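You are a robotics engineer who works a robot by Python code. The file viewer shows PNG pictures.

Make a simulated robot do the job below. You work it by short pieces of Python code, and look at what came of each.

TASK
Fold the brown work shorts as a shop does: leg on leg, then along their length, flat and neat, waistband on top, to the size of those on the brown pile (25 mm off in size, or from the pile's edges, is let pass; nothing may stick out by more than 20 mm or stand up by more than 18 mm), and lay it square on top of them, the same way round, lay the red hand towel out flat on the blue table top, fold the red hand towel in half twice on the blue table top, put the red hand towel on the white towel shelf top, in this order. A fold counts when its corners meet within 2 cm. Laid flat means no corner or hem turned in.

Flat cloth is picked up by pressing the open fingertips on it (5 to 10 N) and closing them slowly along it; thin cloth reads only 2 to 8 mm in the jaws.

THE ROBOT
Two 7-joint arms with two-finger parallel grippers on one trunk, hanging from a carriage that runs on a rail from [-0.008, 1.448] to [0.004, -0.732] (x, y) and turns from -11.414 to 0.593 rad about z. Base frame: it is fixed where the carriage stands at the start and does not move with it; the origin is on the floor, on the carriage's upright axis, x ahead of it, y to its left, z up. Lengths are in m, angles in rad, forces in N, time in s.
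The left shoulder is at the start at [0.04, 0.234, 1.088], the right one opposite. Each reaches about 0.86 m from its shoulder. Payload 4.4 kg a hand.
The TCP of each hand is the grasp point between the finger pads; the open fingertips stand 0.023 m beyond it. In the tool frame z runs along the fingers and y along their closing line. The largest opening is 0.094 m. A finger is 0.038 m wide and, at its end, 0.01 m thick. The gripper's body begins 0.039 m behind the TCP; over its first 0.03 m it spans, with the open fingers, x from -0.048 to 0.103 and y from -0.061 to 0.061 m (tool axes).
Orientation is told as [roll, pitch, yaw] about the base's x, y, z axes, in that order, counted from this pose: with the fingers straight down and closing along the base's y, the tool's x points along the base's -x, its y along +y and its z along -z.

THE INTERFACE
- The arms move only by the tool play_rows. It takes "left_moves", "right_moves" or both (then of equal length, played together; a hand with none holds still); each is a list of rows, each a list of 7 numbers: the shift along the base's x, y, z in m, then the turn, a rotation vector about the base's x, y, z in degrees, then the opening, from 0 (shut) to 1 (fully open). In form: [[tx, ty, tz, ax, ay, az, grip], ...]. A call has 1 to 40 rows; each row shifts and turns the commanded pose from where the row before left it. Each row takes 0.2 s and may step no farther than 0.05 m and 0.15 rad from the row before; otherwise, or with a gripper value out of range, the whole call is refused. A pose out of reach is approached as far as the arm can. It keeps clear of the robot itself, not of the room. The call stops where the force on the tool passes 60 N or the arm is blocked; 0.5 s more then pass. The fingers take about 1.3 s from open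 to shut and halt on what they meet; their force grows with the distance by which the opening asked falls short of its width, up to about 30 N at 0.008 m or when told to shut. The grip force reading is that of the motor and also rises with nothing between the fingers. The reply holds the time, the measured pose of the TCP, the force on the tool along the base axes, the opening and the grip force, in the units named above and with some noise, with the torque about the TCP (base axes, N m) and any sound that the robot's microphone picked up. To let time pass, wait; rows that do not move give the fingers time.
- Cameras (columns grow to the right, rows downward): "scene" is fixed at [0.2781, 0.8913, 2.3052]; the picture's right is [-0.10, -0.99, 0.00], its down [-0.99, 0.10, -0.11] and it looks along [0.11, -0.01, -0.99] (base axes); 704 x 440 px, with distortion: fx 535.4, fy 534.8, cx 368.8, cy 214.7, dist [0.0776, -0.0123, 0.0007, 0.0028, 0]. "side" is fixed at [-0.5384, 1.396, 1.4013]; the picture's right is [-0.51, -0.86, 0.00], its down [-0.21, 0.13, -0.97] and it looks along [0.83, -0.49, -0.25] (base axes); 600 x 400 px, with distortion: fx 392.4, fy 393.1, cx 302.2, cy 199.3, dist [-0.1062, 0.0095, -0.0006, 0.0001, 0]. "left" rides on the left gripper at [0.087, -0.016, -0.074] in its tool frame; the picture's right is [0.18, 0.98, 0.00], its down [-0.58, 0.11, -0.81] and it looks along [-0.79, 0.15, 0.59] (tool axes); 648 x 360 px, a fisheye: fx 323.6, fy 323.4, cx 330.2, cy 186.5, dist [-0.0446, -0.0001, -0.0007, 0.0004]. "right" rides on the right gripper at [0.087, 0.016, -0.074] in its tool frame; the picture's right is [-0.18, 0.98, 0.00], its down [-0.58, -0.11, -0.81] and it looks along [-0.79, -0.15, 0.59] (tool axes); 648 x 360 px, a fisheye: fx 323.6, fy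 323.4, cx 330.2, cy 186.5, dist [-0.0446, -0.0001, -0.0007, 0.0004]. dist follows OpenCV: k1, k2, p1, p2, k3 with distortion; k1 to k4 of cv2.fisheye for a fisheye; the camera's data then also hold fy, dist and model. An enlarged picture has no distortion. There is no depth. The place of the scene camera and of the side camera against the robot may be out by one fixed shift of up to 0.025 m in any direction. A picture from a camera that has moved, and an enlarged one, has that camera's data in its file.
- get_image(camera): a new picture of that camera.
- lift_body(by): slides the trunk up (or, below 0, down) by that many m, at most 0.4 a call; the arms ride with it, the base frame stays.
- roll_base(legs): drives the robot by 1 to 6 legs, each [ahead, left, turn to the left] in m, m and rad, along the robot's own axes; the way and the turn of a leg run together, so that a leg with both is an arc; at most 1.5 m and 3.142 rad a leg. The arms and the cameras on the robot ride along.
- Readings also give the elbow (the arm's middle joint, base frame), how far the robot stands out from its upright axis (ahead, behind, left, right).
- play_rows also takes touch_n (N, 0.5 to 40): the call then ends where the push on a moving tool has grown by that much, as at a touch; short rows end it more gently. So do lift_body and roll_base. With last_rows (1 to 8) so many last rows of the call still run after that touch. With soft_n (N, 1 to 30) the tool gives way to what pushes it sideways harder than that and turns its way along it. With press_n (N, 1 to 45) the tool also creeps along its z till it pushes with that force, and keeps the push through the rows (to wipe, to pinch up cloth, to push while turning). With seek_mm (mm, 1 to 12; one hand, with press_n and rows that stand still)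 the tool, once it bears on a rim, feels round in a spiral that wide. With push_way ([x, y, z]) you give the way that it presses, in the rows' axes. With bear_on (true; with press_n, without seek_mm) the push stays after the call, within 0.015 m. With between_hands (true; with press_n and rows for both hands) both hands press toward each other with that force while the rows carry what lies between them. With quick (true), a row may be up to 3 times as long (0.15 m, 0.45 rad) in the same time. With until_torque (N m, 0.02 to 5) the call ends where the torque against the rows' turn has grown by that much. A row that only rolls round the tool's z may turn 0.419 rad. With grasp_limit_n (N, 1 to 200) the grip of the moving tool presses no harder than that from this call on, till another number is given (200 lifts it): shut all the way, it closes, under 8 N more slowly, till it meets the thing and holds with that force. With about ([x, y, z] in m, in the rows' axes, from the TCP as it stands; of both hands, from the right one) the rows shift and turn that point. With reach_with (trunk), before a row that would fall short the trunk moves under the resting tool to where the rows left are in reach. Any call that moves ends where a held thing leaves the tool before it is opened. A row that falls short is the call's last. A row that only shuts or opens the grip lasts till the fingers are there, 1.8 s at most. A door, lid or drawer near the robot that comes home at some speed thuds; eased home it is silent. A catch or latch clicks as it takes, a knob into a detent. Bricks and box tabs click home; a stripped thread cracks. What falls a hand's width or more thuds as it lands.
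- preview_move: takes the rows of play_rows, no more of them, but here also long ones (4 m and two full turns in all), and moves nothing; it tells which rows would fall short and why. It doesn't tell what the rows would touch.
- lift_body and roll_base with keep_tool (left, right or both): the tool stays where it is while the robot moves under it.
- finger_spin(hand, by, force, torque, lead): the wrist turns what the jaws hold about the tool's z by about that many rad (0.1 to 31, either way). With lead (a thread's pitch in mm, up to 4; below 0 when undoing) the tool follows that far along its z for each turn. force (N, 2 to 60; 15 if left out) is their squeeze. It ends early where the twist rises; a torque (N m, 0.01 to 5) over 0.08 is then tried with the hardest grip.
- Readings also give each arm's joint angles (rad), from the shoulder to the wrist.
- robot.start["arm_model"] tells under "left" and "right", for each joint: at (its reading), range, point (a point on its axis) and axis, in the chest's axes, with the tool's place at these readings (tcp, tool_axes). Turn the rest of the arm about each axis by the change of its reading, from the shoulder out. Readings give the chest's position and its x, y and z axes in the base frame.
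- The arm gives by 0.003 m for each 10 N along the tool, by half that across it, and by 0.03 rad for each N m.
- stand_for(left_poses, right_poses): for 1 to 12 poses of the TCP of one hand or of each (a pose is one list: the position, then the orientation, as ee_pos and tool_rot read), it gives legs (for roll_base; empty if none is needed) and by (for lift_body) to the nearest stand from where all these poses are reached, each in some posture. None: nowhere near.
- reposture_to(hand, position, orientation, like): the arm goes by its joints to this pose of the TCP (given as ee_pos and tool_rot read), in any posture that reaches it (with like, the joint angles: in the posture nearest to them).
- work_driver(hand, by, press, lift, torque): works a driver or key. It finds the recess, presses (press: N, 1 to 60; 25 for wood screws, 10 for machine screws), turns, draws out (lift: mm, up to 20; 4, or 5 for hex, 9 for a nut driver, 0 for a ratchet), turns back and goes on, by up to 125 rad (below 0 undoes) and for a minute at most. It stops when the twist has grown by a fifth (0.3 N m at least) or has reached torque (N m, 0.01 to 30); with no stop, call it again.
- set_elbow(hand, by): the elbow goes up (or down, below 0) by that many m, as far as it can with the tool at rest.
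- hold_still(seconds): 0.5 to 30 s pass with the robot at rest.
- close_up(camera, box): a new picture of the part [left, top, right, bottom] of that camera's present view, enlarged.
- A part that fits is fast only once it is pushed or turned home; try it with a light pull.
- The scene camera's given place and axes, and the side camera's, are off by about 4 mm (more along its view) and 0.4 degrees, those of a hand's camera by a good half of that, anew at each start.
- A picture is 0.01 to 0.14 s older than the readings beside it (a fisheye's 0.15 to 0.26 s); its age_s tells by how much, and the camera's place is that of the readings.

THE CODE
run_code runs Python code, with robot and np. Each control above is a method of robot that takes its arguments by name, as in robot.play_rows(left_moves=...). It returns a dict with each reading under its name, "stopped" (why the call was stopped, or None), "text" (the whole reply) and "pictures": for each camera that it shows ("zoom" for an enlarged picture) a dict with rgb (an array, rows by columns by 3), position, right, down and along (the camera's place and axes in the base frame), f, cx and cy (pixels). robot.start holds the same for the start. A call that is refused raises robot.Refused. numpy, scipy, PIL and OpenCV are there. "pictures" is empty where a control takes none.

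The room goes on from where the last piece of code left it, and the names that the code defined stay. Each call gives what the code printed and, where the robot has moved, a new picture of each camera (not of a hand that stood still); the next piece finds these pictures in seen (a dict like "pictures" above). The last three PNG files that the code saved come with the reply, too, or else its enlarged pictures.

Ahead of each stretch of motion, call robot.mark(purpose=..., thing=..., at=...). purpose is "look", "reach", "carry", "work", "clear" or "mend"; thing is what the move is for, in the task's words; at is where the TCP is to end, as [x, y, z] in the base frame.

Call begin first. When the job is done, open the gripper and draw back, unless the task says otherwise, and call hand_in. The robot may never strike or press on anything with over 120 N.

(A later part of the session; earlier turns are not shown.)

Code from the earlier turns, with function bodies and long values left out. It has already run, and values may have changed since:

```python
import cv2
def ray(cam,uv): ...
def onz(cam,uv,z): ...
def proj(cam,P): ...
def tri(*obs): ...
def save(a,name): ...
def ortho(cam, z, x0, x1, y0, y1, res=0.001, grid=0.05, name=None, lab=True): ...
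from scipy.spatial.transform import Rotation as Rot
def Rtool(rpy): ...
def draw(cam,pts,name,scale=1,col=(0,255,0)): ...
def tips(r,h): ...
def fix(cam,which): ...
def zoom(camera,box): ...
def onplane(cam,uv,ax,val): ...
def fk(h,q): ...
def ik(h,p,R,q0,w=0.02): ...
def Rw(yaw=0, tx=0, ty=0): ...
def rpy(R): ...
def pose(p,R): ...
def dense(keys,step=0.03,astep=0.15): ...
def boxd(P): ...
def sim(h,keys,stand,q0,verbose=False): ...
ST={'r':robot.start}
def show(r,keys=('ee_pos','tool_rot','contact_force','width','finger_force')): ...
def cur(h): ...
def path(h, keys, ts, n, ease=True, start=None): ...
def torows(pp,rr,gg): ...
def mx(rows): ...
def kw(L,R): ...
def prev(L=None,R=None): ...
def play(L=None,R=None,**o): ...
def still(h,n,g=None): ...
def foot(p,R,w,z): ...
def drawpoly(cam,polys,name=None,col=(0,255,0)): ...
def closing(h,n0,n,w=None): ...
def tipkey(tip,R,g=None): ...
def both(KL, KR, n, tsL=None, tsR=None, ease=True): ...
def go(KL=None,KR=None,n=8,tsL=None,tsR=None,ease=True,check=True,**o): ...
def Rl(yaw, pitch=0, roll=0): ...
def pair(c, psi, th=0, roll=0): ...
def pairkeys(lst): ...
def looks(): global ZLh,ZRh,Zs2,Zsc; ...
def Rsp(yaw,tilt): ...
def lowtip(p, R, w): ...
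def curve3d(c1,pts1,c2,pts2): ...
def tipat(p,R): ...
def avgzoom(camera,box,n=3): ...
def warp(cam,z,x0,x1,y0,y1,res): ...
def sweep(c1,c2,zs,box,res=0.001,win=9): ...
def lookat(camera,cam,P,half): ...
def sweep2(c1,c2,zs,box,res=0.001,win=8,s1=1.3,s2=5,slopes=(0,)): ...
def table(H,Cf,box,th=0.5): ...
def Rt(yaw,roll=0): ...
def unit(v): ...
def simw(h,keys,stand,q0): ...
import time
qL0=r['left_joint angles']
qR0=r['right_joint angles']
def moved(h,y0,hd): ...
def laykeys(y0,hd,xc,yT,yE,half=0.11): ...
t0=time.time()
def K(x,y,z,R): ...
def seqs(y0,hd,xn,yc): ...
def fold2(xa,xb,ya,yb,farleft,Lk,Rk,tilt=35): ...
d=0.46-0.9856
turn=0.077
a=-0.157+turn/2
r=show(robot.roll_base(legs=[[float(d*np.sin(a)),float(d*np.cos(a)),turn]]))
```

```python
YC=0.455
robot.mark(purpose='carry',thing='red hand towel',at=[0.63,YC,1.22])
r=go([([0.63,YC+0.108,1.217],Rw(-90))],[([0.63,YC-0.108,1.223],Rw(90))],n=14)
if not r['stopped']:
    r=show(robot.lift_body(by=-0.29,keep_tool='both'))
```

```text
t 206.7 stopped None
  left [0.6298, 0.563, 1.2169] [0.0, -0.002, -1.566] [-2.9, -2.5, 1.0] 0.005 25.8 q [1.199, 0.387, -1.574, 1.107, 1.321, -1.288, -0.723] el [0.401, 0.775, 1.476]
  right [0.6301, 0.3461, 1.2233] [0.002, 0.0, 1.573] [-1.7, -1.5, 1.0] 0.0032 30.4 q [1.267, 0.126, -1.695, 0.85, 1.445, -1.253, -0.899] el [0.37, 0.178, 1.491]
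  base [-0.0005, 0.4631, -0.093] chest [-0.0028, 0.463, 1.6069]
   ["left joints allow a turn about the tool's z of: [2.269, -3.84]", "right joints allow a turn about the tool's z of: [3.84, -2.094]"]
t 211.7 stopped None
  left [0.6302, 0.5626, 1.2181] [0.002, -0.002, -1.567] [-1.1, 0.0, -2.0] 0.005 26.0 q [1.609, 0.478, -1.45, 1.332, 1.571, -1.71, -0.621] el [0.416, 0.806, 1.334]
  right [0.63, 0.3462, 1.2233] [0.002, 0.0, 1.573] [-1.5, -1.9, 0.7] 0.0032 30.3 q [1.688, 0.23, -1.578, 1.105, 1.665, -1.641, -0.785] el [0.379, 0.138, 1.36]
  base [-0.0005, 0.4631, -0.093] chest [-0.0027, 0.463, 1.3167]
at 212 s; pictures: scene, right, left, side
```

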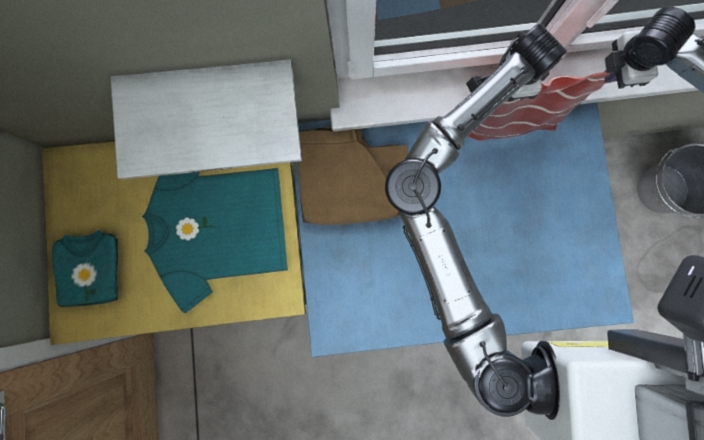

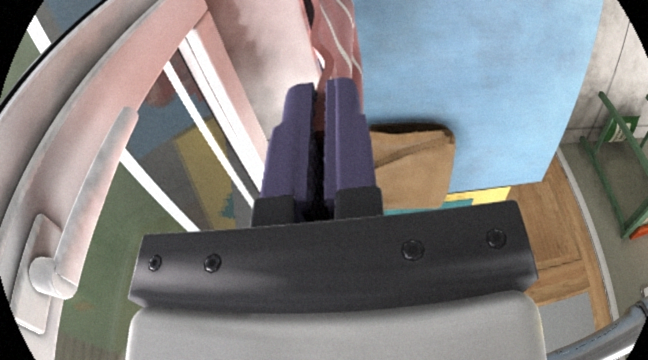

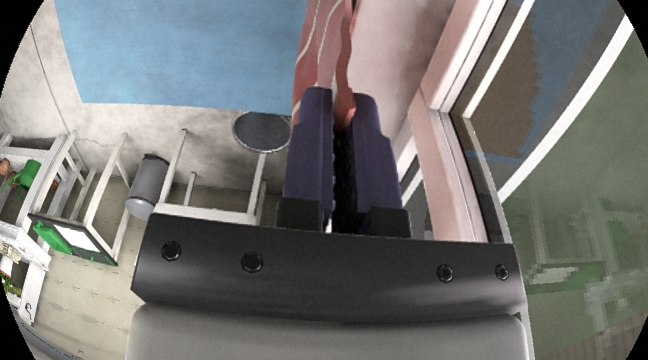

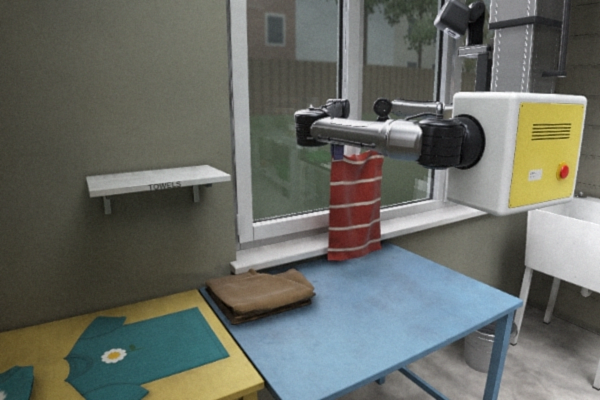

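```python
def sb(x,z,ty,half=0.109,dl=0.006,gl=None,gr=None):
    Ra,Rb=Rw(-90,0,ty),Rw(90,0,ty)
    return tipkey(np.array([x,YC+half,z])+Ra[:,2]*dl*np.array([1,1,0 if z<0.8 else 1]),Ra,gl),tipkey([x,YC-half,z],Rb,gr)
ks=[sb(0.60,1.16,0),sb(0.535,1.122,-4),sb(0.365,0.955,-20),sb(0.255,0.825,-38),sb(0.205,0.778,-45)]
KL=[k[0] for k in ks];KR=[k[1] for k in ks]
ts=[0.11,0.23,0.57,0.84,1]
robot.mark(purpose='work',thing='lay the red hand towel out flat',at=KR[-1][0].tolist())
r=go(KL,KR,n=30,tsL=ts)
```

```text
t 218.3 stopped None
  left [0.1931, 0.5637, 0.7933] [0.784, 0.002, -1.569] [-0.3, -1.7, 1.0] 0.0049 24.9 q [0.492, 0.517, -2.08, 2.012, -0.475, -1.738, 0.513] el [0.219, 0.84, 1.011]
  right [0.1888, 0.3464, 0.7942] [-0.789, -0.002, 1.567] [-1.0, -0.3, 1.2] 0.0032 29.9 q [0.585, 0.49, -2.155, 2.012, -0.468, -1.637, 0.447] el [0.177, 0.058, 1.022]
  base [-0.0005, 0.4631, -0.093] chest [-0.0024, 0.463, 1.3167]
   ["left joints allow a turn about the tool's z of: [4.014, -4.014]", "right joints allow a turn about the tool's z of: [4.363, -3.84]"]
at 218 s; pictures: scene, right, left, side
```

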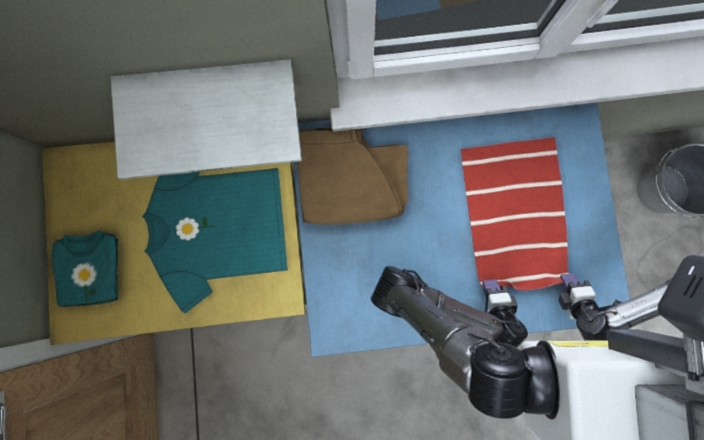

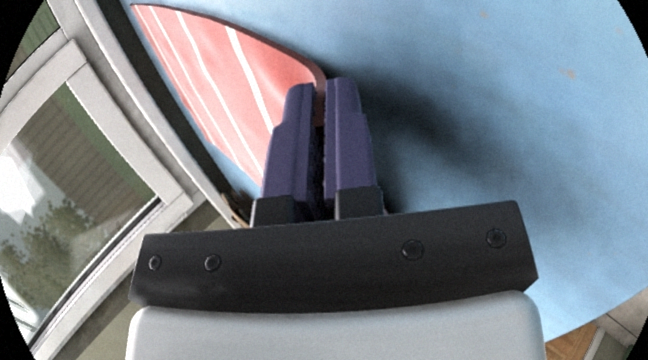

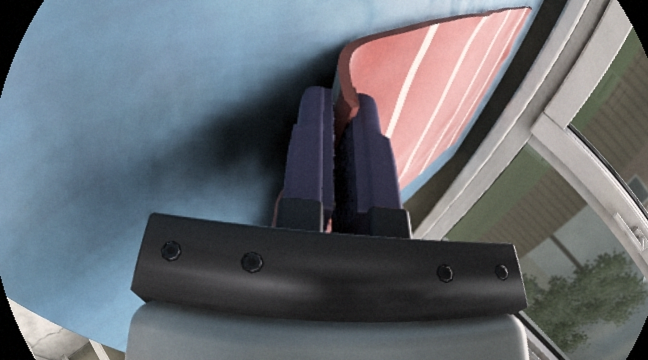

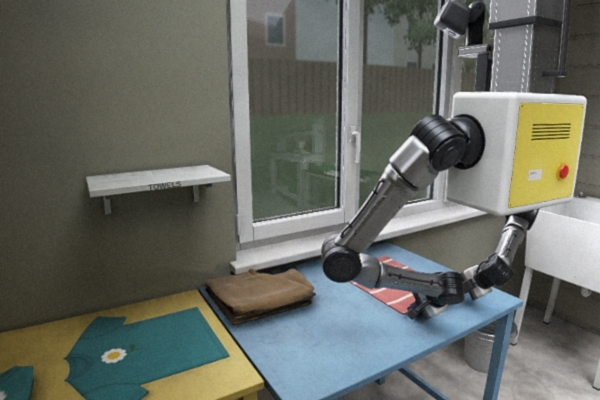

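```python
c=avgzoom('scene',[440,120,620,320],3);save(c['rgb'],'a.png')
ortho(c,0.765,0.10,0.66,0.26,0.66,res=0.0008,name='b.png')
c2=zoom('left',[270,20,440,150]);save(c2['rgb'],'c.png')
```

```text
at 218 s; pictures: a.png, b.png, c.png
```

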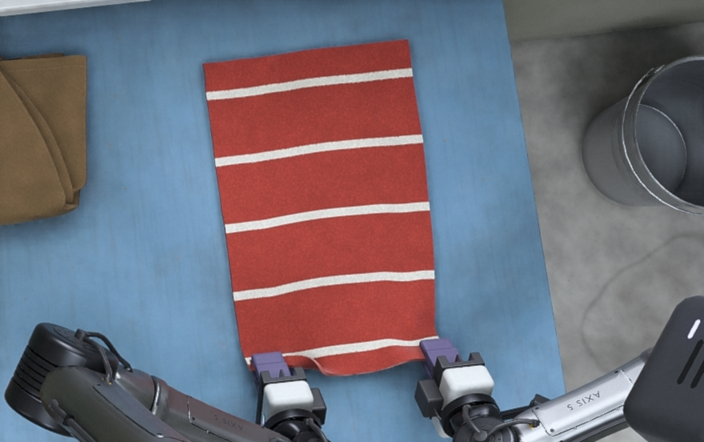

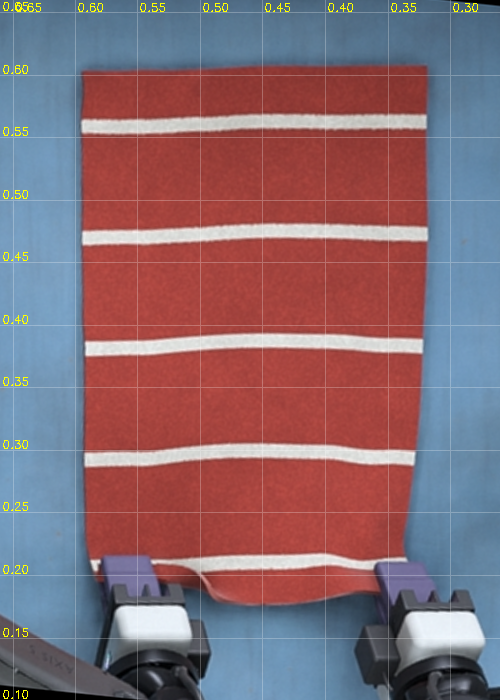

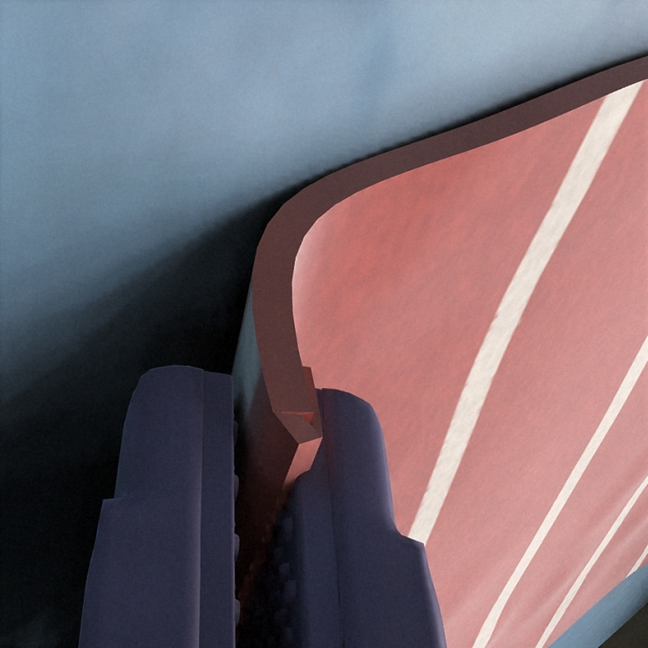

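```python
pl,Ra,_=cur('left');pr,Rb,_=cur('right')
robot.mark(purpose='work',thing='lay the red hand towel out flat',at=(pr+[0,-0.016,0]).tolist())
r=go([(pl+[0,0.005,0],Ra)],[(pr+[0,-0.016,0],Rb)],n=4)
if not r['stopped']:
    pl,Ra,_=cur('left');pr,Rb,_=cur('right')
    robot.mark(purpose='clear',thing='red hand towel',at=(pr+[-0.06,0,0.07]).tolist())
    def rel(p,R,yaw): return [(p+[0,0,0.001],R,0.012),(p+[-0.002,0,0.012],R,0.04),(p+[-0.006,0,0.016],R,0.048),(p+[-0.045,0,0.028],R,0.048),(p+[-0.055,0,0.075],Rw(yaw,0,-35),0.048)]
    r=go(rel(pl,Ra,-90),rel(pr,Rb,90),n=16,tsL=[0.15,0.38,0.5,0.75,1],ease=False)
```

```text
t 219.5 stopped None
  left [0.1928, 0.5682, 0.7931] [0.784, 0.002, -1.569] [-0.2, -4.1, 0.0] 0.0049 25.3 q [0.494, 0.529, -2.084, 2.018, -0.48, -1.733, 0.515] el [0.219, 0.844, 1.013]
  right [0.1883, 0.3298, 0.7938] [-0.787, -0.002, 1.569] [-0.3, 1.7, -0.1] 0.0032 30.5 q [0.593, 0.534, -2.164, 2.026, -0.487, -1.613, 0.456] el [0.174, 0.043, 1.029]
  base [-0.0005, 0.4631, -0.093] chest [-0.0027, 0.4629, 1.3167]
   ["left joints allow a turn about the tool's z of: [4.014, -4.014]", "right joints allow a turn about the tool's z of: [4.363, -3.84]"]
t 223.6 stopped None
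  left [0.1383, 0.5688, 0.8683] [0.611, 0.005, -1.573] [-0.1, -1.8, 0.0] 0.0481 0.0 q [0.321, 0.604, -1.925, 2.321, -0.475, -1.864, 0.272] el [0.167, 0.872, 1.005]
  right [0.1336, 0.3304, 0.8691] [-0.614, -0.002, 1.571] [-0.7, 0.3, -1.8] 0.0482 0.0 q [0.443, 0.641, -2.011, 2.344, -0.44, -1.742, 0.208] el [0.122, 0.015, 1.024]
  base [-0.0005, 0.4631, -0.093] chest [-0.0028, 0.4628, 1.3165]
   ["left joints allow a turn about the tool's z of: [3.665, -4.189]", "right joints allow a turn about the tool's z of: [4.538, -3.84]"]
at 224 s; pictures: scene, right, left, side
```

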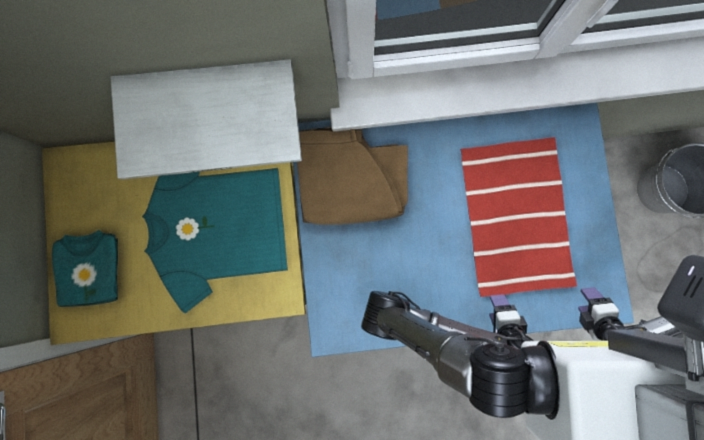

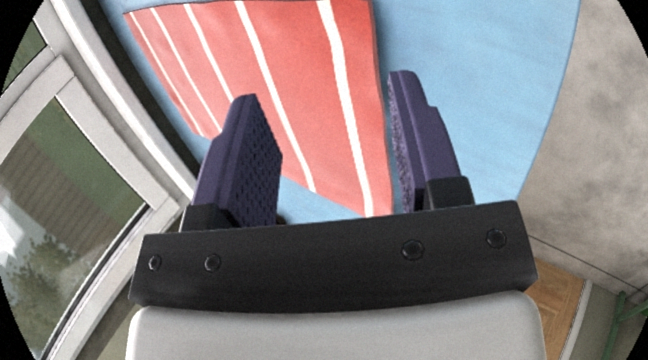

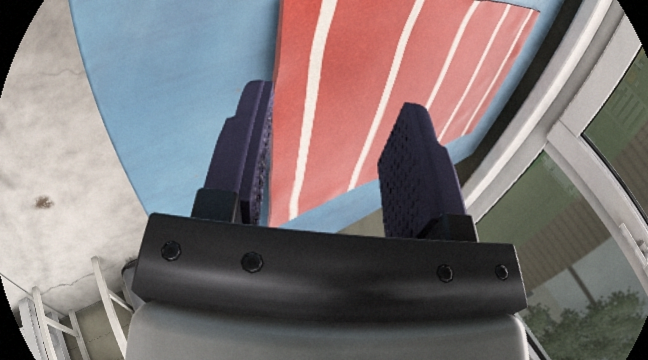

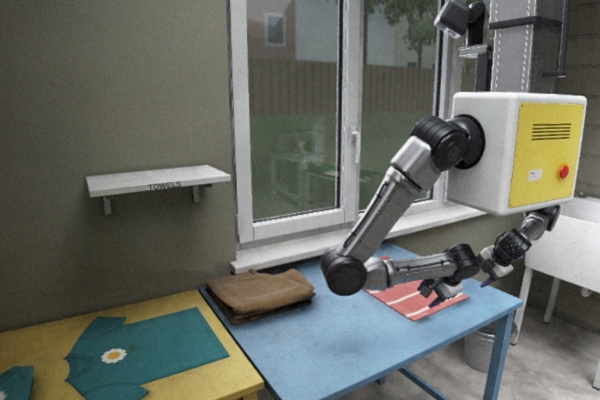

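```python
c=avgzoom('scene',[440,120,620,320],4);save(c['rgb'],'a.png')
im=ortho(c,0.765,0.12,0.66,0.26,0.66,res=0.0006,name='b.png')
def redmask(im):
    im=im.astype(np.float32);return ((im[...,0]-im[...,2]>25)|((im.min(2)>170)&(im[...,0]>im[...,2]-8))).astype(np.uint8)
def outline(cam,z,x0,x1,y0,y1,res=0.0005):
    im=ortho(cam,z,x0,x1,y0,y1,res=res,grid=0);m=redmask(im)
    m=cv2.morphologyEx(m,cv2.MORPH_CLOSE,np.ones((7,7),np.uint8))
    cs,_=cv2.findContours(m,cv2.RETR_EXTERNAL,cv2.CHAIN_APPROX_NONE);k=max(cs,key=cv2.contourArea)[:,0]
    return np.stack([x1-k[:,1]*res,y1-k[:,0]*res],1)
def corners(P):
    return {n:P[np.argmax(P@np.array(d))].round(4).tolist() for n,d in dict(FL=(1,1),FR=(1,-1),NL=(-1,1),NR=(-1,-1)).items()}
P=outline(c,0.765,0.14,0.66,0.26,0.66);print(corners(P))
for x in np.arange(0.19,0.6,0.05):
    s=P[abs(P[:,0]-x)<0.002];print(round(x,2),s[:,1].min().round(4),s[:,1].max().round(4))
for y in np.arange(0.33,0.59,0.04):
    s=P[abs(P[:,1]-y)<0.002];print('y',round(y,2),s[:,0].min().round(4),s[:,0].max().round(4))
s=avgzoom('side',[340,255,500,345],3);save(s['rgb'],'c.png')
flatL=robot.get_image(camera='left')['pictures']['left'];flatR=robot.get_image(camera='right')['pictures']['right']
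```

```text
{'FL': [0.6025, 0.5935], 'FR': [0.6065, 0.3195], 'NL': [0.171, 0.59], 'NR': [0.1745, 0.32]}
0.19 0.32 0.5935
0.24 0.3235 0.5945
0.29 0.323 0.5935
0.34 0.3215 0.5925
0.39 0.3215 0.593
0.44 0.3195 0.594
0.49 0.3185 0.5945
0.54 0.3195 0.5945
0.59 0.3185 0.5935
y 0.33 0.1735 0.608
y 0.37 0.174 0.6075
y 0.41 0.1745 0.607
y 0.45 0.174 0.6075
y 0.49 0.1725 0.605
y 0.53 0.172 0.6035
y 0.57 0.1705 0.6035
at 224 s; pictures: a.png, b.png, c.png
```

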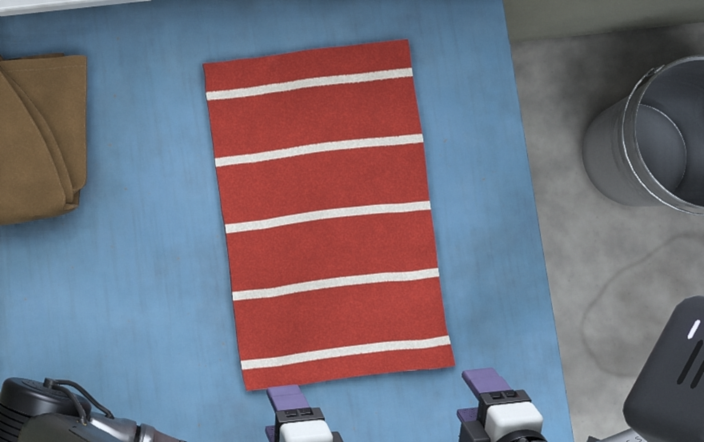

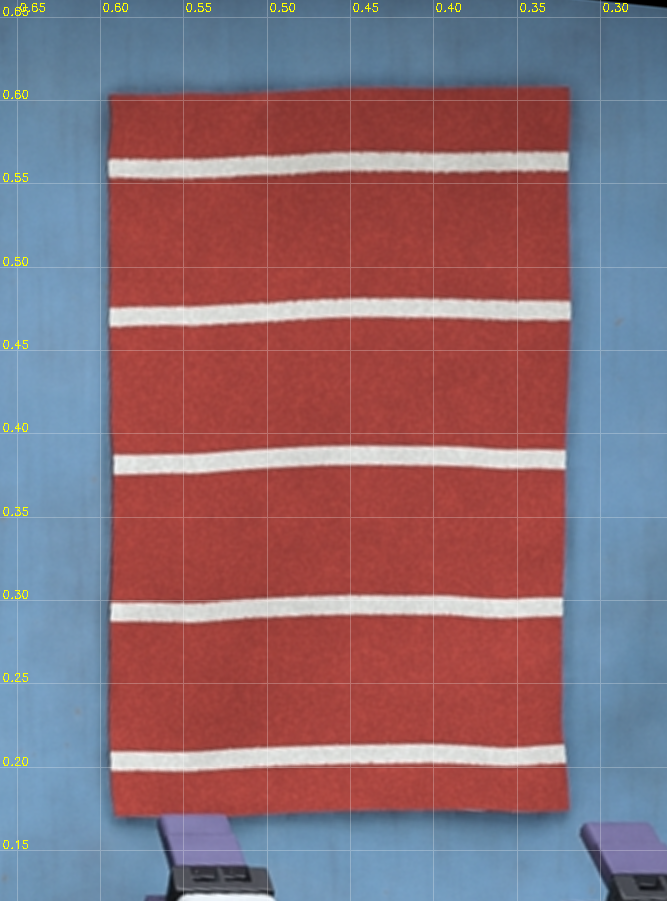

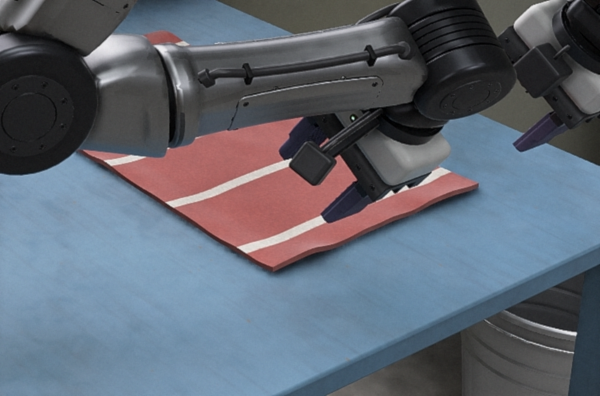

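```python
for ty in(4,2,0):
    KL=[tipkey([0.40,0.571,0.86],Rw(-90,0,-12),0.04),tipkey([0.587,0.571,0.80],Rw(-90,0,ty),0.037),tipkey([0.587,0.571,0.765],Rw(-90,0,ty),0.037)]
    KR=[tipkey([0.40,0.342,0.86],Rw(90,0,-12),0.04),tipkey([0.591,0.342,0.80],Rw(90,0,ty),0.037),tipkey([0.591,0.342,0.765],Rw(90,0,ty),0.037)]
    L,R=both(KL,KR,16,[0.45,0.85,1]);print(ty);prev(L,R)
```

```text
4
max step (np.float64(0.0446), np.float64(0.061)) (np.float64(0.0454), np.float64(0.062))
every row is in reach
2
max step (np.float64(0.0444), np.float64(0.061)) (np.float64(0.0453), np.float64(0.062))
every row is in reach
0
max step (np.float64(0.0442), np.float64(0.061)) (np.float64(0.0451), np.float64(0.062))
every row is in reach
at 224 s; pictures: scene, side
```

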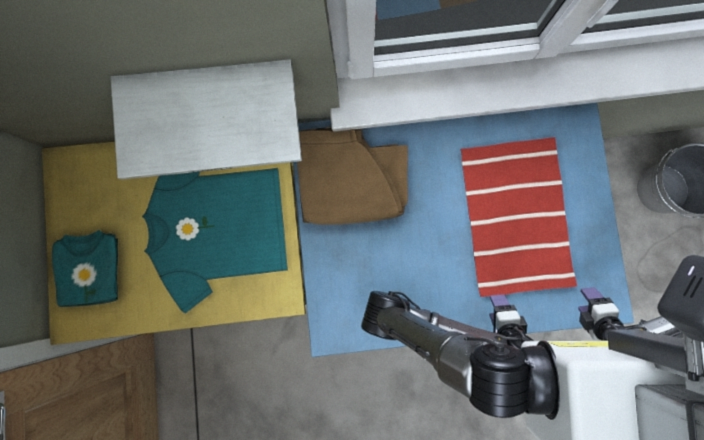

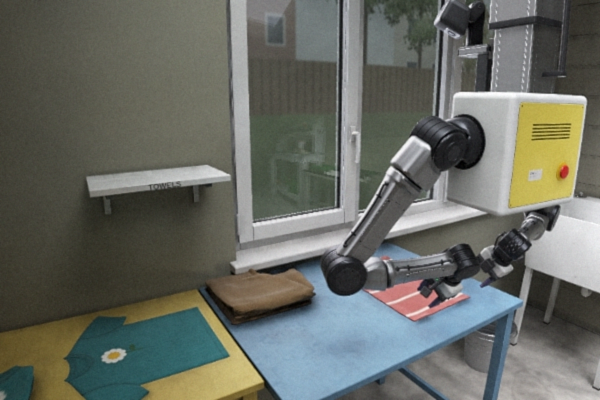

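```python
KL=[tipkey([0.40,0.571,0.86],Rw(-90,0,-12),0.04),tipkey([0.587,0.571,0.818],Rw(-90,0,4),0.037)]
KR=[tipkey([0.40,0.342,0.86],Rw(90,0,-12),0.04),tipkey([0.591,0.342,0.818],Rw(90,0,4),0.037)]
robot.mark(purpose='reach',thing='far corners of the red hand towel',at=[0.593,0.342,0.79])
r=go(KL,KR,n=15,tsL=[0.55,1])
if not r['stopped']: r=show(robot.lift_body(by=-0.035))
cl=robot.get_image(camera='left')['pictures']['left'];cr=robot.get_image(camera='right')['pictures']['right']
ortho(cl,0.765,0.52,0.66,0.48,0.64,res=0.0003,grid=0.01,name='a.png');ortho(cr,0.765,0.52,0.66,0.27,0.43,res=0.0003,grid=0.01,name='b.png');
```

```text
t 227.6 stopped None
  left [0.5883, 0.5709, 0.8409] [-0.072, -0.007, -1.571] [0.1, -0.5, 0.9] 0.0374 0.1 q [0.951, 0.361, -1.354, 1.047, 1.131, -1.318, -0.799] el [0.364, 0.77, 1.112]
  right [0.5926, 0.3417, 0.8413] [0.072, 0.002, 1.574] [-2.5, -1.6, 1.0] 0.0373 0.0 q [1.025, 0.084, -1.435, 0.73, 1.173, -1.288, -0.991] el [0.338, 0.196, 1.125]
  base [-0.0005, 0.4631, -0.093] chest [-0.0028, 0.463, 1.3165]
   ["left joints allow a turn about the tool's z of: [2.269, -4.538]", "right joints allow a turn about the tool's z of: [4.189, -1.92]"]
t 228.7 stopped None
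  left [0.5886, 0.5708, 0.8069] [-0.072, -0.007, -1.571] [-1.1, -2.9, 1.7] 0.0374 0.0 q [0.96, 0.365, -1.37, 1.049, 1.141, -1.312, -0.794] el [0.365, 0.771, 1.08]
  right [0.5929, 0.341, 0.8063] [0.071, 0.002, 1.573] [-1.6, -2.2, 1.8] 0.0373 0.0 q [1.031, 0.086, -1.452, 0.728, 1.19, -1.279, -0.99] el [0.339, 0.196, 1.092]
  base [-0.0005, 0.4631, -0.093] chest [-0.0026, 0.463, 1.2819]
at 229 s; pictures: scene, right, left, side, a.png, b.png
```

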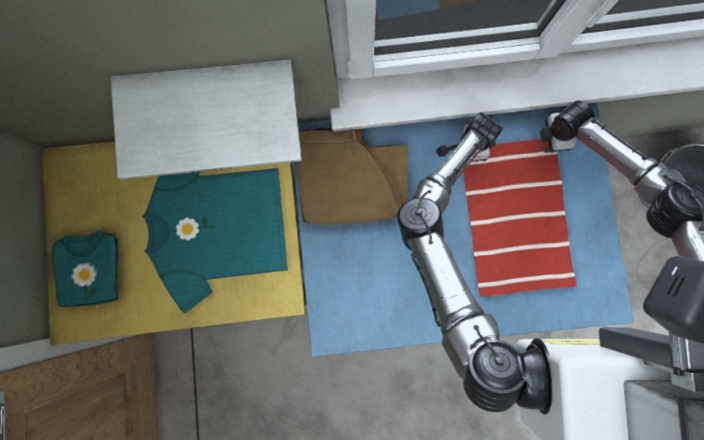

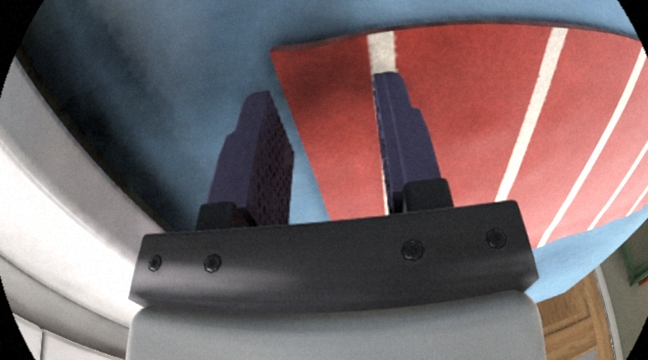

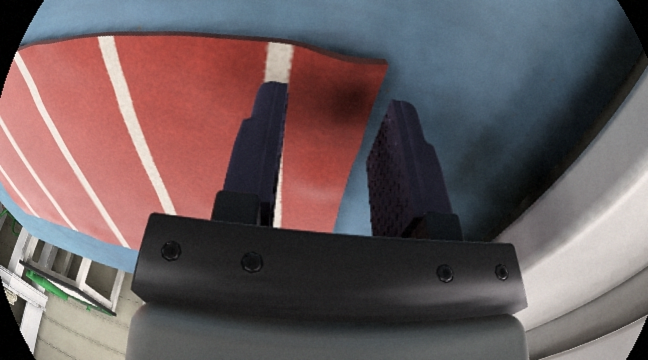

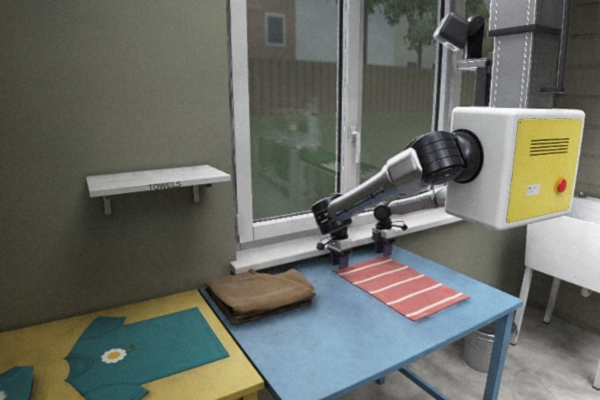

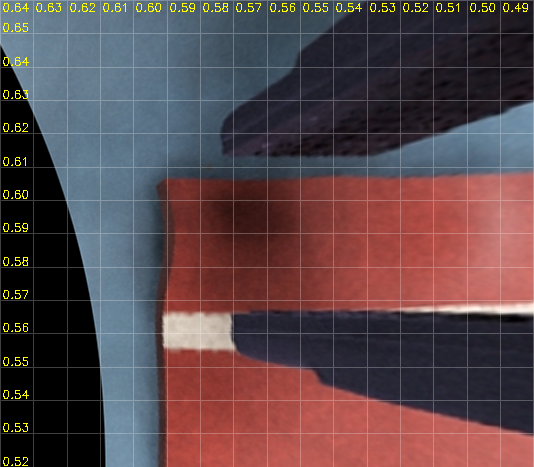

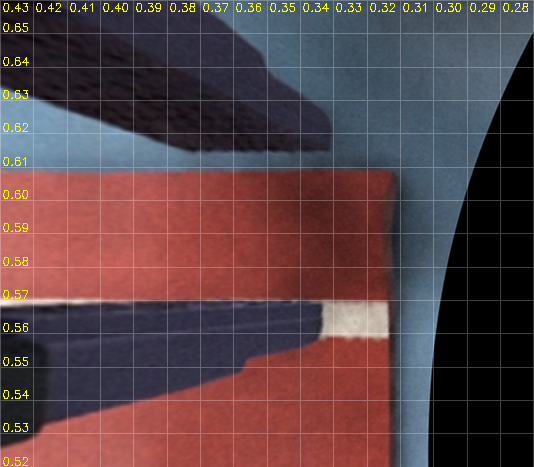

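```python
robot.mark(purpose='reach',thing='far corners of the red hand towel',at=[0.594,0.343,0.787])
r=go([tipkey([0.590,0.570,0.768],Rw(-90,0,4),0.037)],[tipkey([0.593,0.344,0.768],Rw(90,0,4),0.037)],n=3)
if not r['stopped']:
    robot.mark(purpose='work',thing='pinch the far corners of the red hand towel',at=[0.594,0.343,0.785])
    r=play(closing('left',4,7),closing('right',4,7),press_n=7,grasp_limit_n=25)
```

```text
t 229.6 stopped None
  left [0.5908, 0.5706, 0.7903] [-0.072, 0.002, -1.571] [-0.2, -3.6, 4.3] 0.0374 0.1 q [0.948, 0.33, -1.374, 0.974, 1.133, -1.285, -0.827] el [0.364, 0.758, 1.074]
  right [0.5947, 0.3448, 0.7906] [0.073, 0.002, 1.574] [-1.4, -1.9, 2.3] 0.0373 0.1 q [1.016, 0.03, -1.447, 0.613, 1.19, -1.244, -1.045] el [0.338, 0.217, 1.088]
  base [-0.0005, 0.4631, -0.093] chest [-0.0028, 0.463, 1.2819]
   ["left joints allow a turn about the tool's z of: [2.094, -4.014]", "right joints allow a turn about the tool's z of: [4.189, -1.92]"]
t 234.0 stopped None
  left [0.5913, 0.5698, 0.7866] [-0.068, 0.002, -1.573] [-0.6, -3.0, 6.6] 0.004 23.8 q [0.942, 0.323, -1.374, 0.962, 1.127, -1.276, -0.833] el [0.363, 0.756, 1.072]
  right [0.5948, 0.3458, 0.7867] [0.073, 0.0, 1.573] [-3.4, -1.8, 6.8] 0.0049 26.1 q [1.011, 0.017, -1.442, 0.586, 1.19, -1.236, -1.059] el [0.337, 0.222, 1.0859]
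  base [-0.0005, 0.4631, -0.093] chest [-0.0024, 0.4629, 1.2819]
   ["left joints allow a turn about the tool's z of: [2.094, -4.014]", "right joints allow a turn about the tool's z of: [4.189, -1.92]"]
at 234 s; pictures: scene, right, left, side
```

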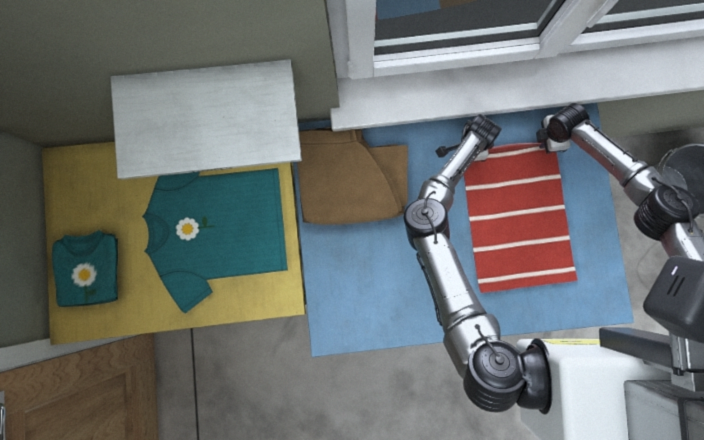

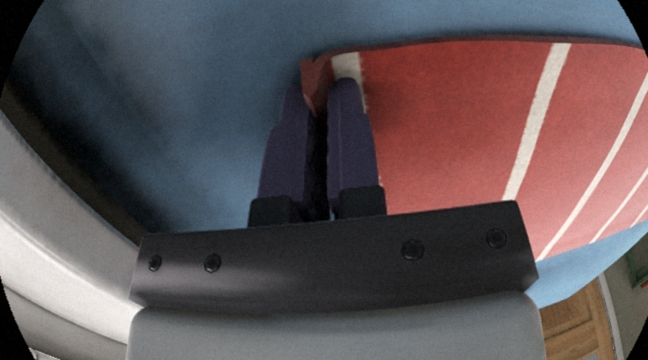

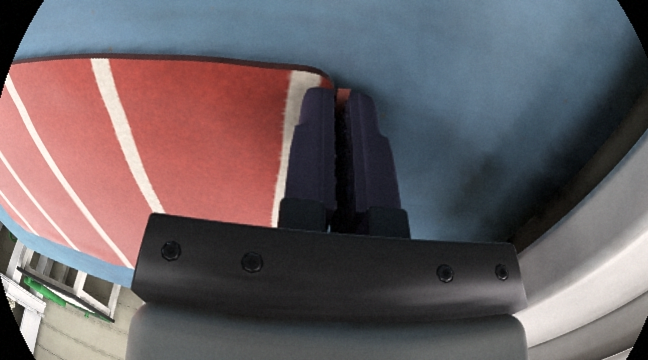

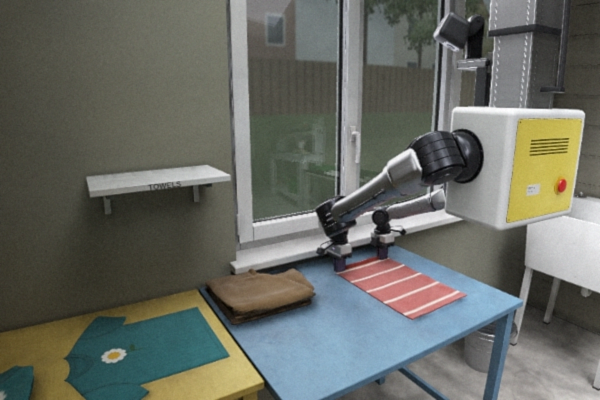

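```python
c=avgzoom('scene',[440,120,620,320],3)
ortho(c,0.765,0.14,0.68,0.26,0.66,res=0.0007,name='a.png')
P=outline(c,0.765,0.14,0.5,0.26,0.66);print(corners(P))
save(np.hstack([cv2.resize(zoom('left',[260,30,400,150])['rgb'],(560,480)),cv2.resize(zoom('right',[260,30,400,150])['rgb'],(560,480))]),'b.png')
cl=seen['left'];cr=seen['right']
a=ortho(cl,0.765,0.46,0.64,0.50,0.62,res=0.0003,grid=0.01);b=ortho(cr,0.765,0.46,0.64,0.29,0.41,res=0.0003,grid=0.01);save(np.hstack([a[:590,:398],b[:590,:398]]),'c.png')
```

```text
{'FL': [0.5, 0.5935], 'FR': [0.5, 0.32], 'NL': [0.1835, 0.5895], 'NR': [0.19, 0.317]}
at 234 s; pictures: a.png, b.png, c.png
```

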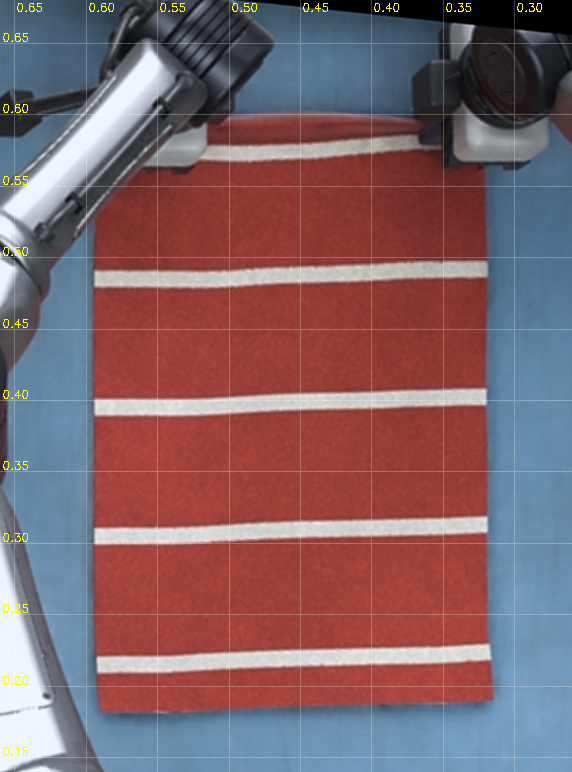

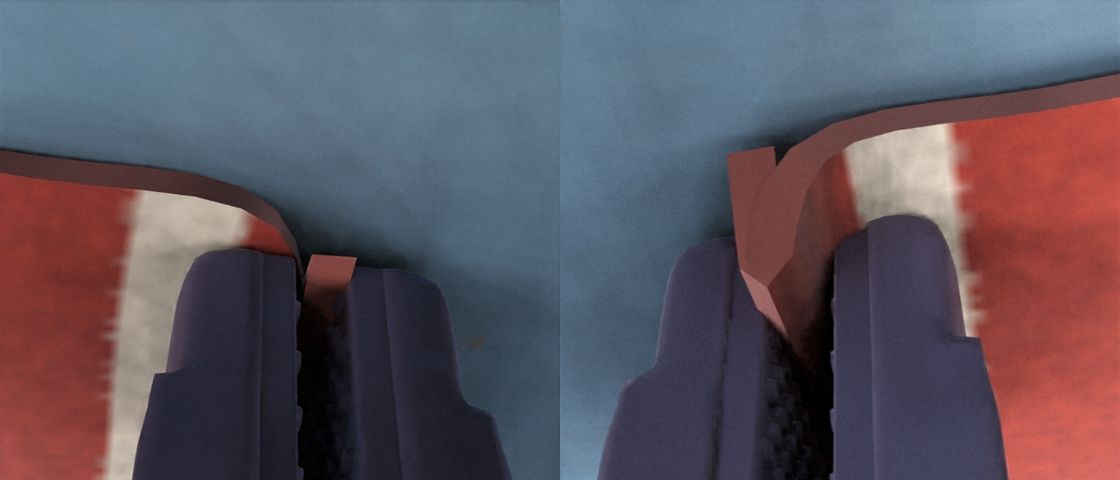

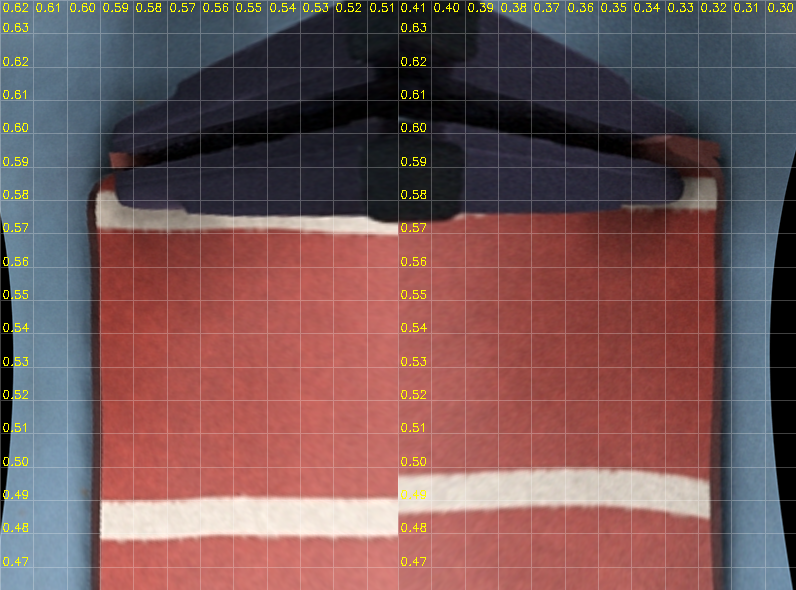

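```python
def f1(x,z,ty,s):
    return tipkey([x-0.002-0.002*s,0.5698-0.002*s,z],Rw(-90,0,ty)),tipkey([x+0.002+0.002*s,0.3450-0.004*s,z],Rw(90,0,ty))
ks=[f1(0.568,0.805,0,0.1),f1(0.48,0.885,-10,0.3),f1(0.395,0.922,-22,0.5),f1(0.305,0.875,-38,0.75),f1(0.243,0.808,-45,0.95),f1(0.223,0.783,-45,1)]
KL=[k[0] for k in ks];KR=[k[1] for k in ks]
robot.mark(purpose='work',thing='first fold of the red hand towel',at=KR[-1][0].tolist())
r=go(KL,KR,n=28,tsL=[0.11,0.35,0.53,0.72,0.91,1])
c=avgzoom('scene',[450,190,610,320],3);save(c['rgb'],'a.png')
ortho(c,0.768,0.14,0.46,0.28,0.63,res=0.0005,name='b.png');
```

```text
t 240.1 stopped None
  left [0.2019, 0.5682, 0.7976] [0.78, -0.007, -1.569] [-0.7, -5.0, 1.3] 0.0032 21.4 q [0.445, 0.595, -1.96, 2.149, -0.517, -1.749, 0.374] el [0.204, 0.867, 0.982]
  right [0.2094, 0.3403, 0.7965] [-0.789, -0.002, 1.571] [-0.6, 2.0, 0.2] 0.0047 25.2 q [0.559, 0.578, -2.016, 2.131, -0.475, -1.62, 0.297] el [0.163, 0.032, 0.996]
  base [-0.0005, 0.4631, -0.093] chest [-0.0027, 0.4631, 1.2818]
   ["left joints allow a turn about the tool's z of: [4.014, -4.014]", "right joints allow a turn about the tool's z of: [4.363, -3.84]"]
at 240 s; pictures: scene, right, left, side, a.png, b.png
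```

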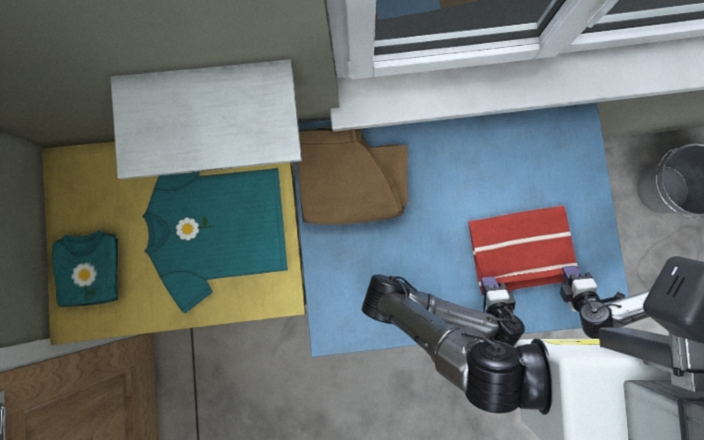

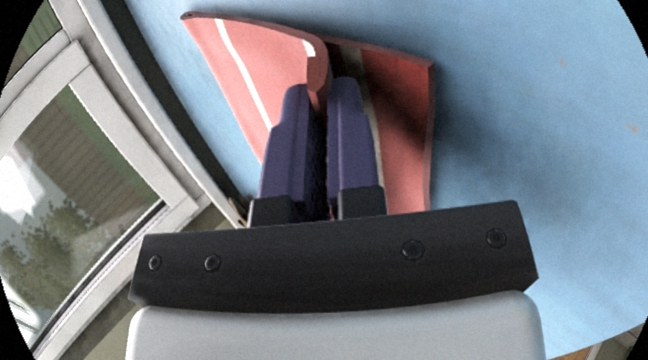

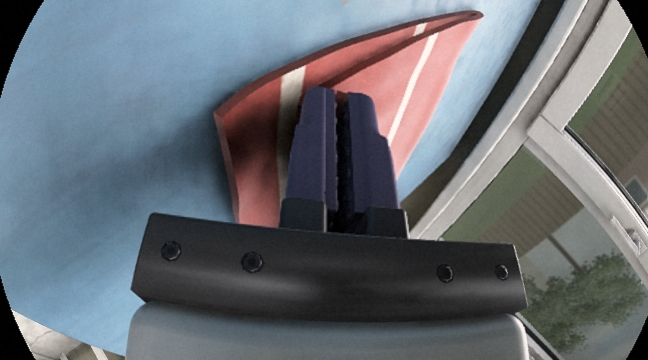

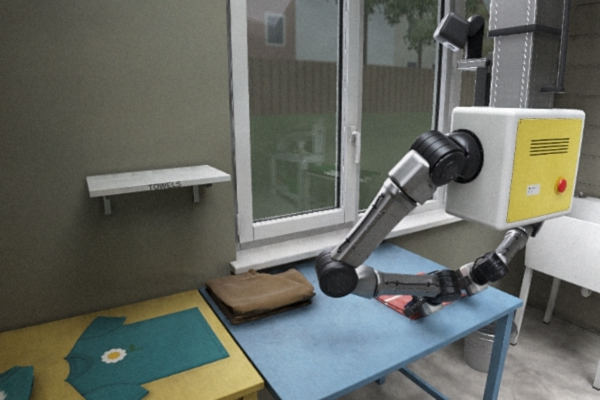

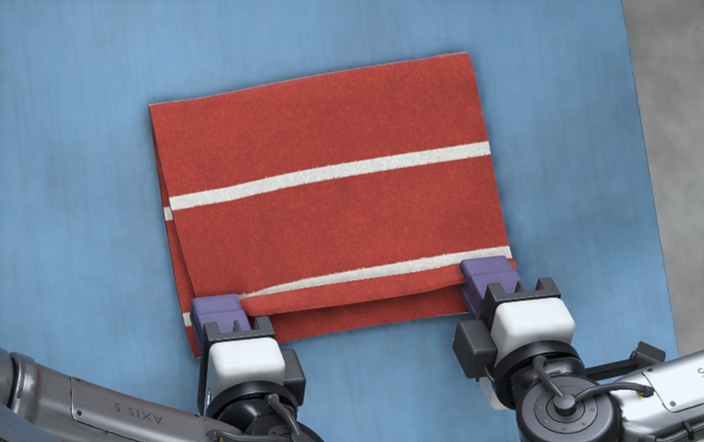

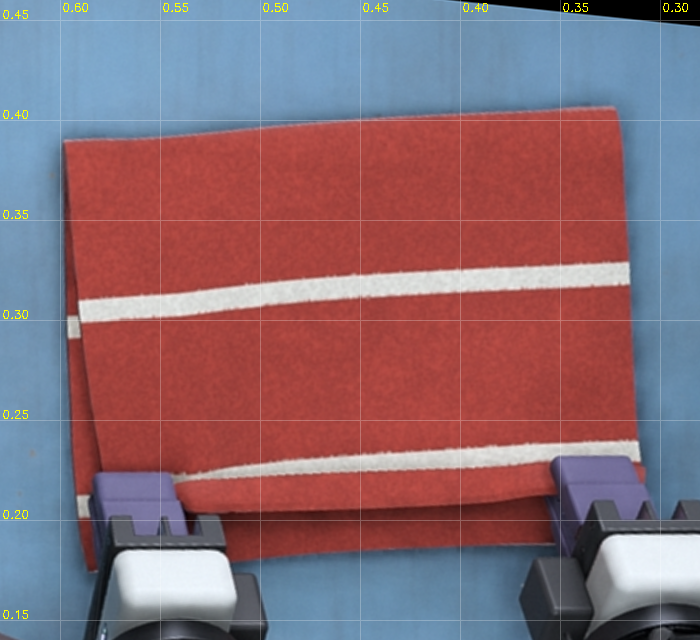

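```python
zl=zoom('left',[190,20,410,200]);zr=zoom('right',[240,10,460,190])
save(np.hstack([zl['rgb'],zr['rgb']]),'a.png');print(zl['rgb'].shape,zr['rgb'].shape)
cl=seen['left'];cr=seen['right']
a=ortho(cl,0.765,0.15,0.33,0.52,0.63,res=0.0003,grid=0.01);b=ortho(cr,0.765,0.15,0.33,0.28,0.39,res=0.0003,grid=0.01);save(np.hstack([a[:595,:365],b[:595,:365]]),'b.png')
```

```text
(648, 648, 3) (648, 648, 3)
at 240 s; pictures: a.png, b.png
```

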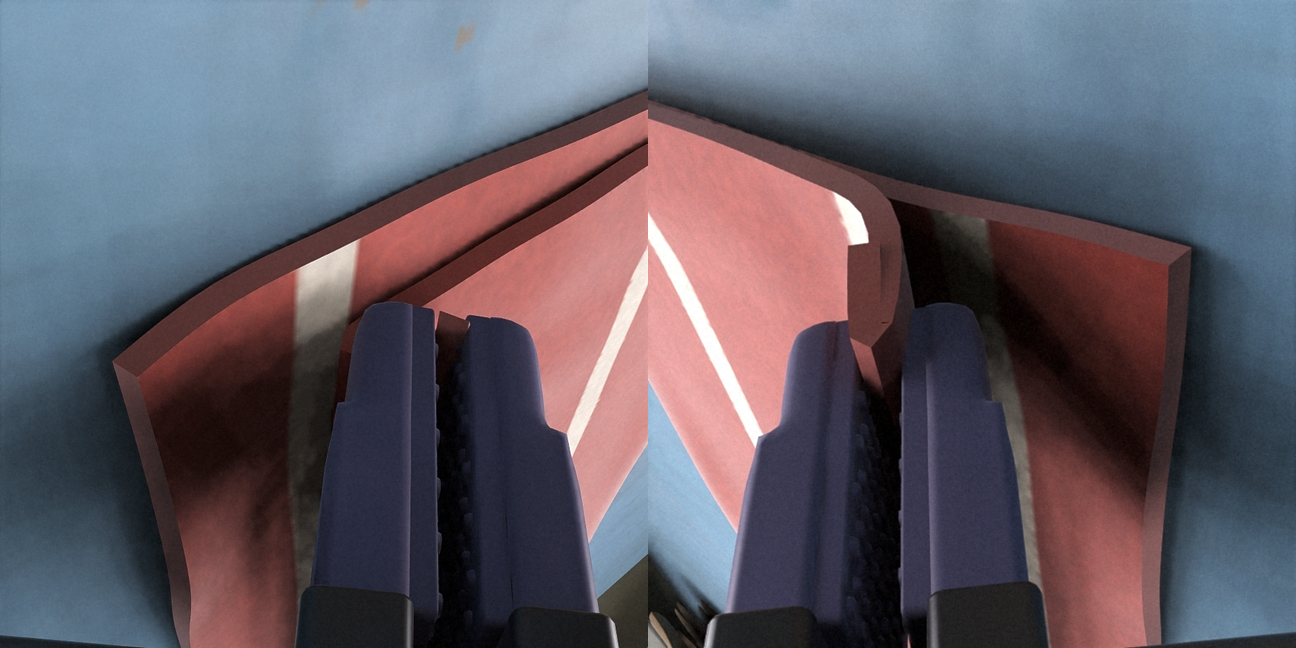

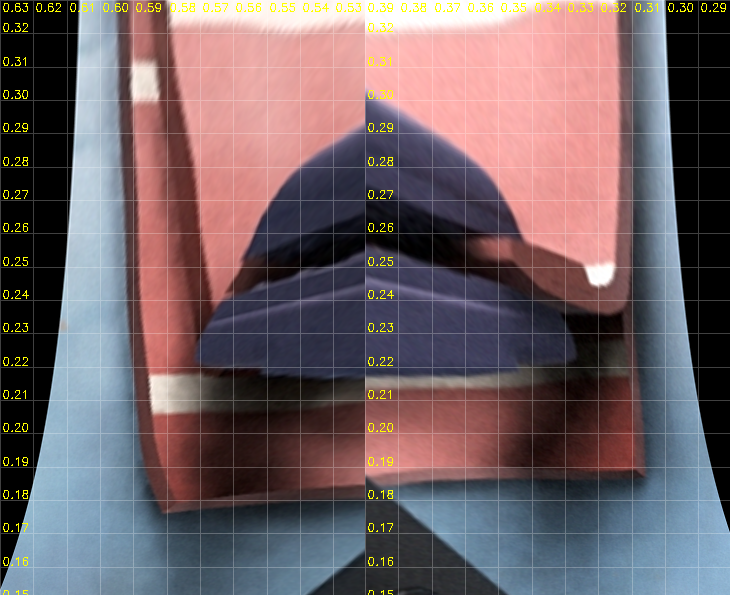

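```python
pl,Ra,_=cur('left');pr,Rb,_=cur('right')
pl=pl+[-0.001,0.005,0.002];pr=pr+[-0.003,0.001,0.002]
robot.mark(purpose='clear',thing='red hand towel',at=(pr+[-0.055,0,0.055]).tolist())
def rel(p,R,yaw): return [(p,R,0.0),(p+[0,0,0.001],R,0.012),(p+[-0.002,0,0.011],R,0.04),(p+[-0.006,0,0.015],R,0.048),(p+[-0.045,0,0.025],R,0.048),(p+[-0.055,0,0.055],Rw(yaw,0,-35),0.048)]
r=go(rel(pl,Ra,-90),rel(pr,Rb,90),n=18,tsL=[0.12,0.25,0.45,0.56,0.8,1],ease=False)
c=avgzoom('scene',[450,190,610,320],3);save(c['rgb'],'a.png')
ortho(c,0.768,0.14,0.46,0.28,0.63,res=0.0005,name='b.png');
```

```text
t 244.5 stopped None
  left [0.1461, 0.5732, 0.8545] [0.618, 0.003, -1.573] [-1.4, 0.0, -1.8] 0.0475 0.1 q [0.232, 0.644, -1.803, 2.389, -0.525, -1.857, 0.15] el [0.142, 0.887, 0.971]
  right [0.1517, 0.3411, 0.8546] [-0.611, 0.003, 1.571] [-1.3, -0.6, -1.4] 0.0481 0.0 q [0.517, 0.595, -2.009, 2.388, -0.354, -1.812, 0.202] el [0.149, 0.027, 0.991]
  base [-0.0005, 0.4631, -0.093] chest [-0.0027, 0.463, 1.2815]
   ["left joints allow a turn about the tool's z of: [3.491, -4.189]", "right joints allow a turn about the tool's z of: [4.538, -3.84]"]
at 244 s; pictures: scene, right, left, side, a.png, b.png
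```

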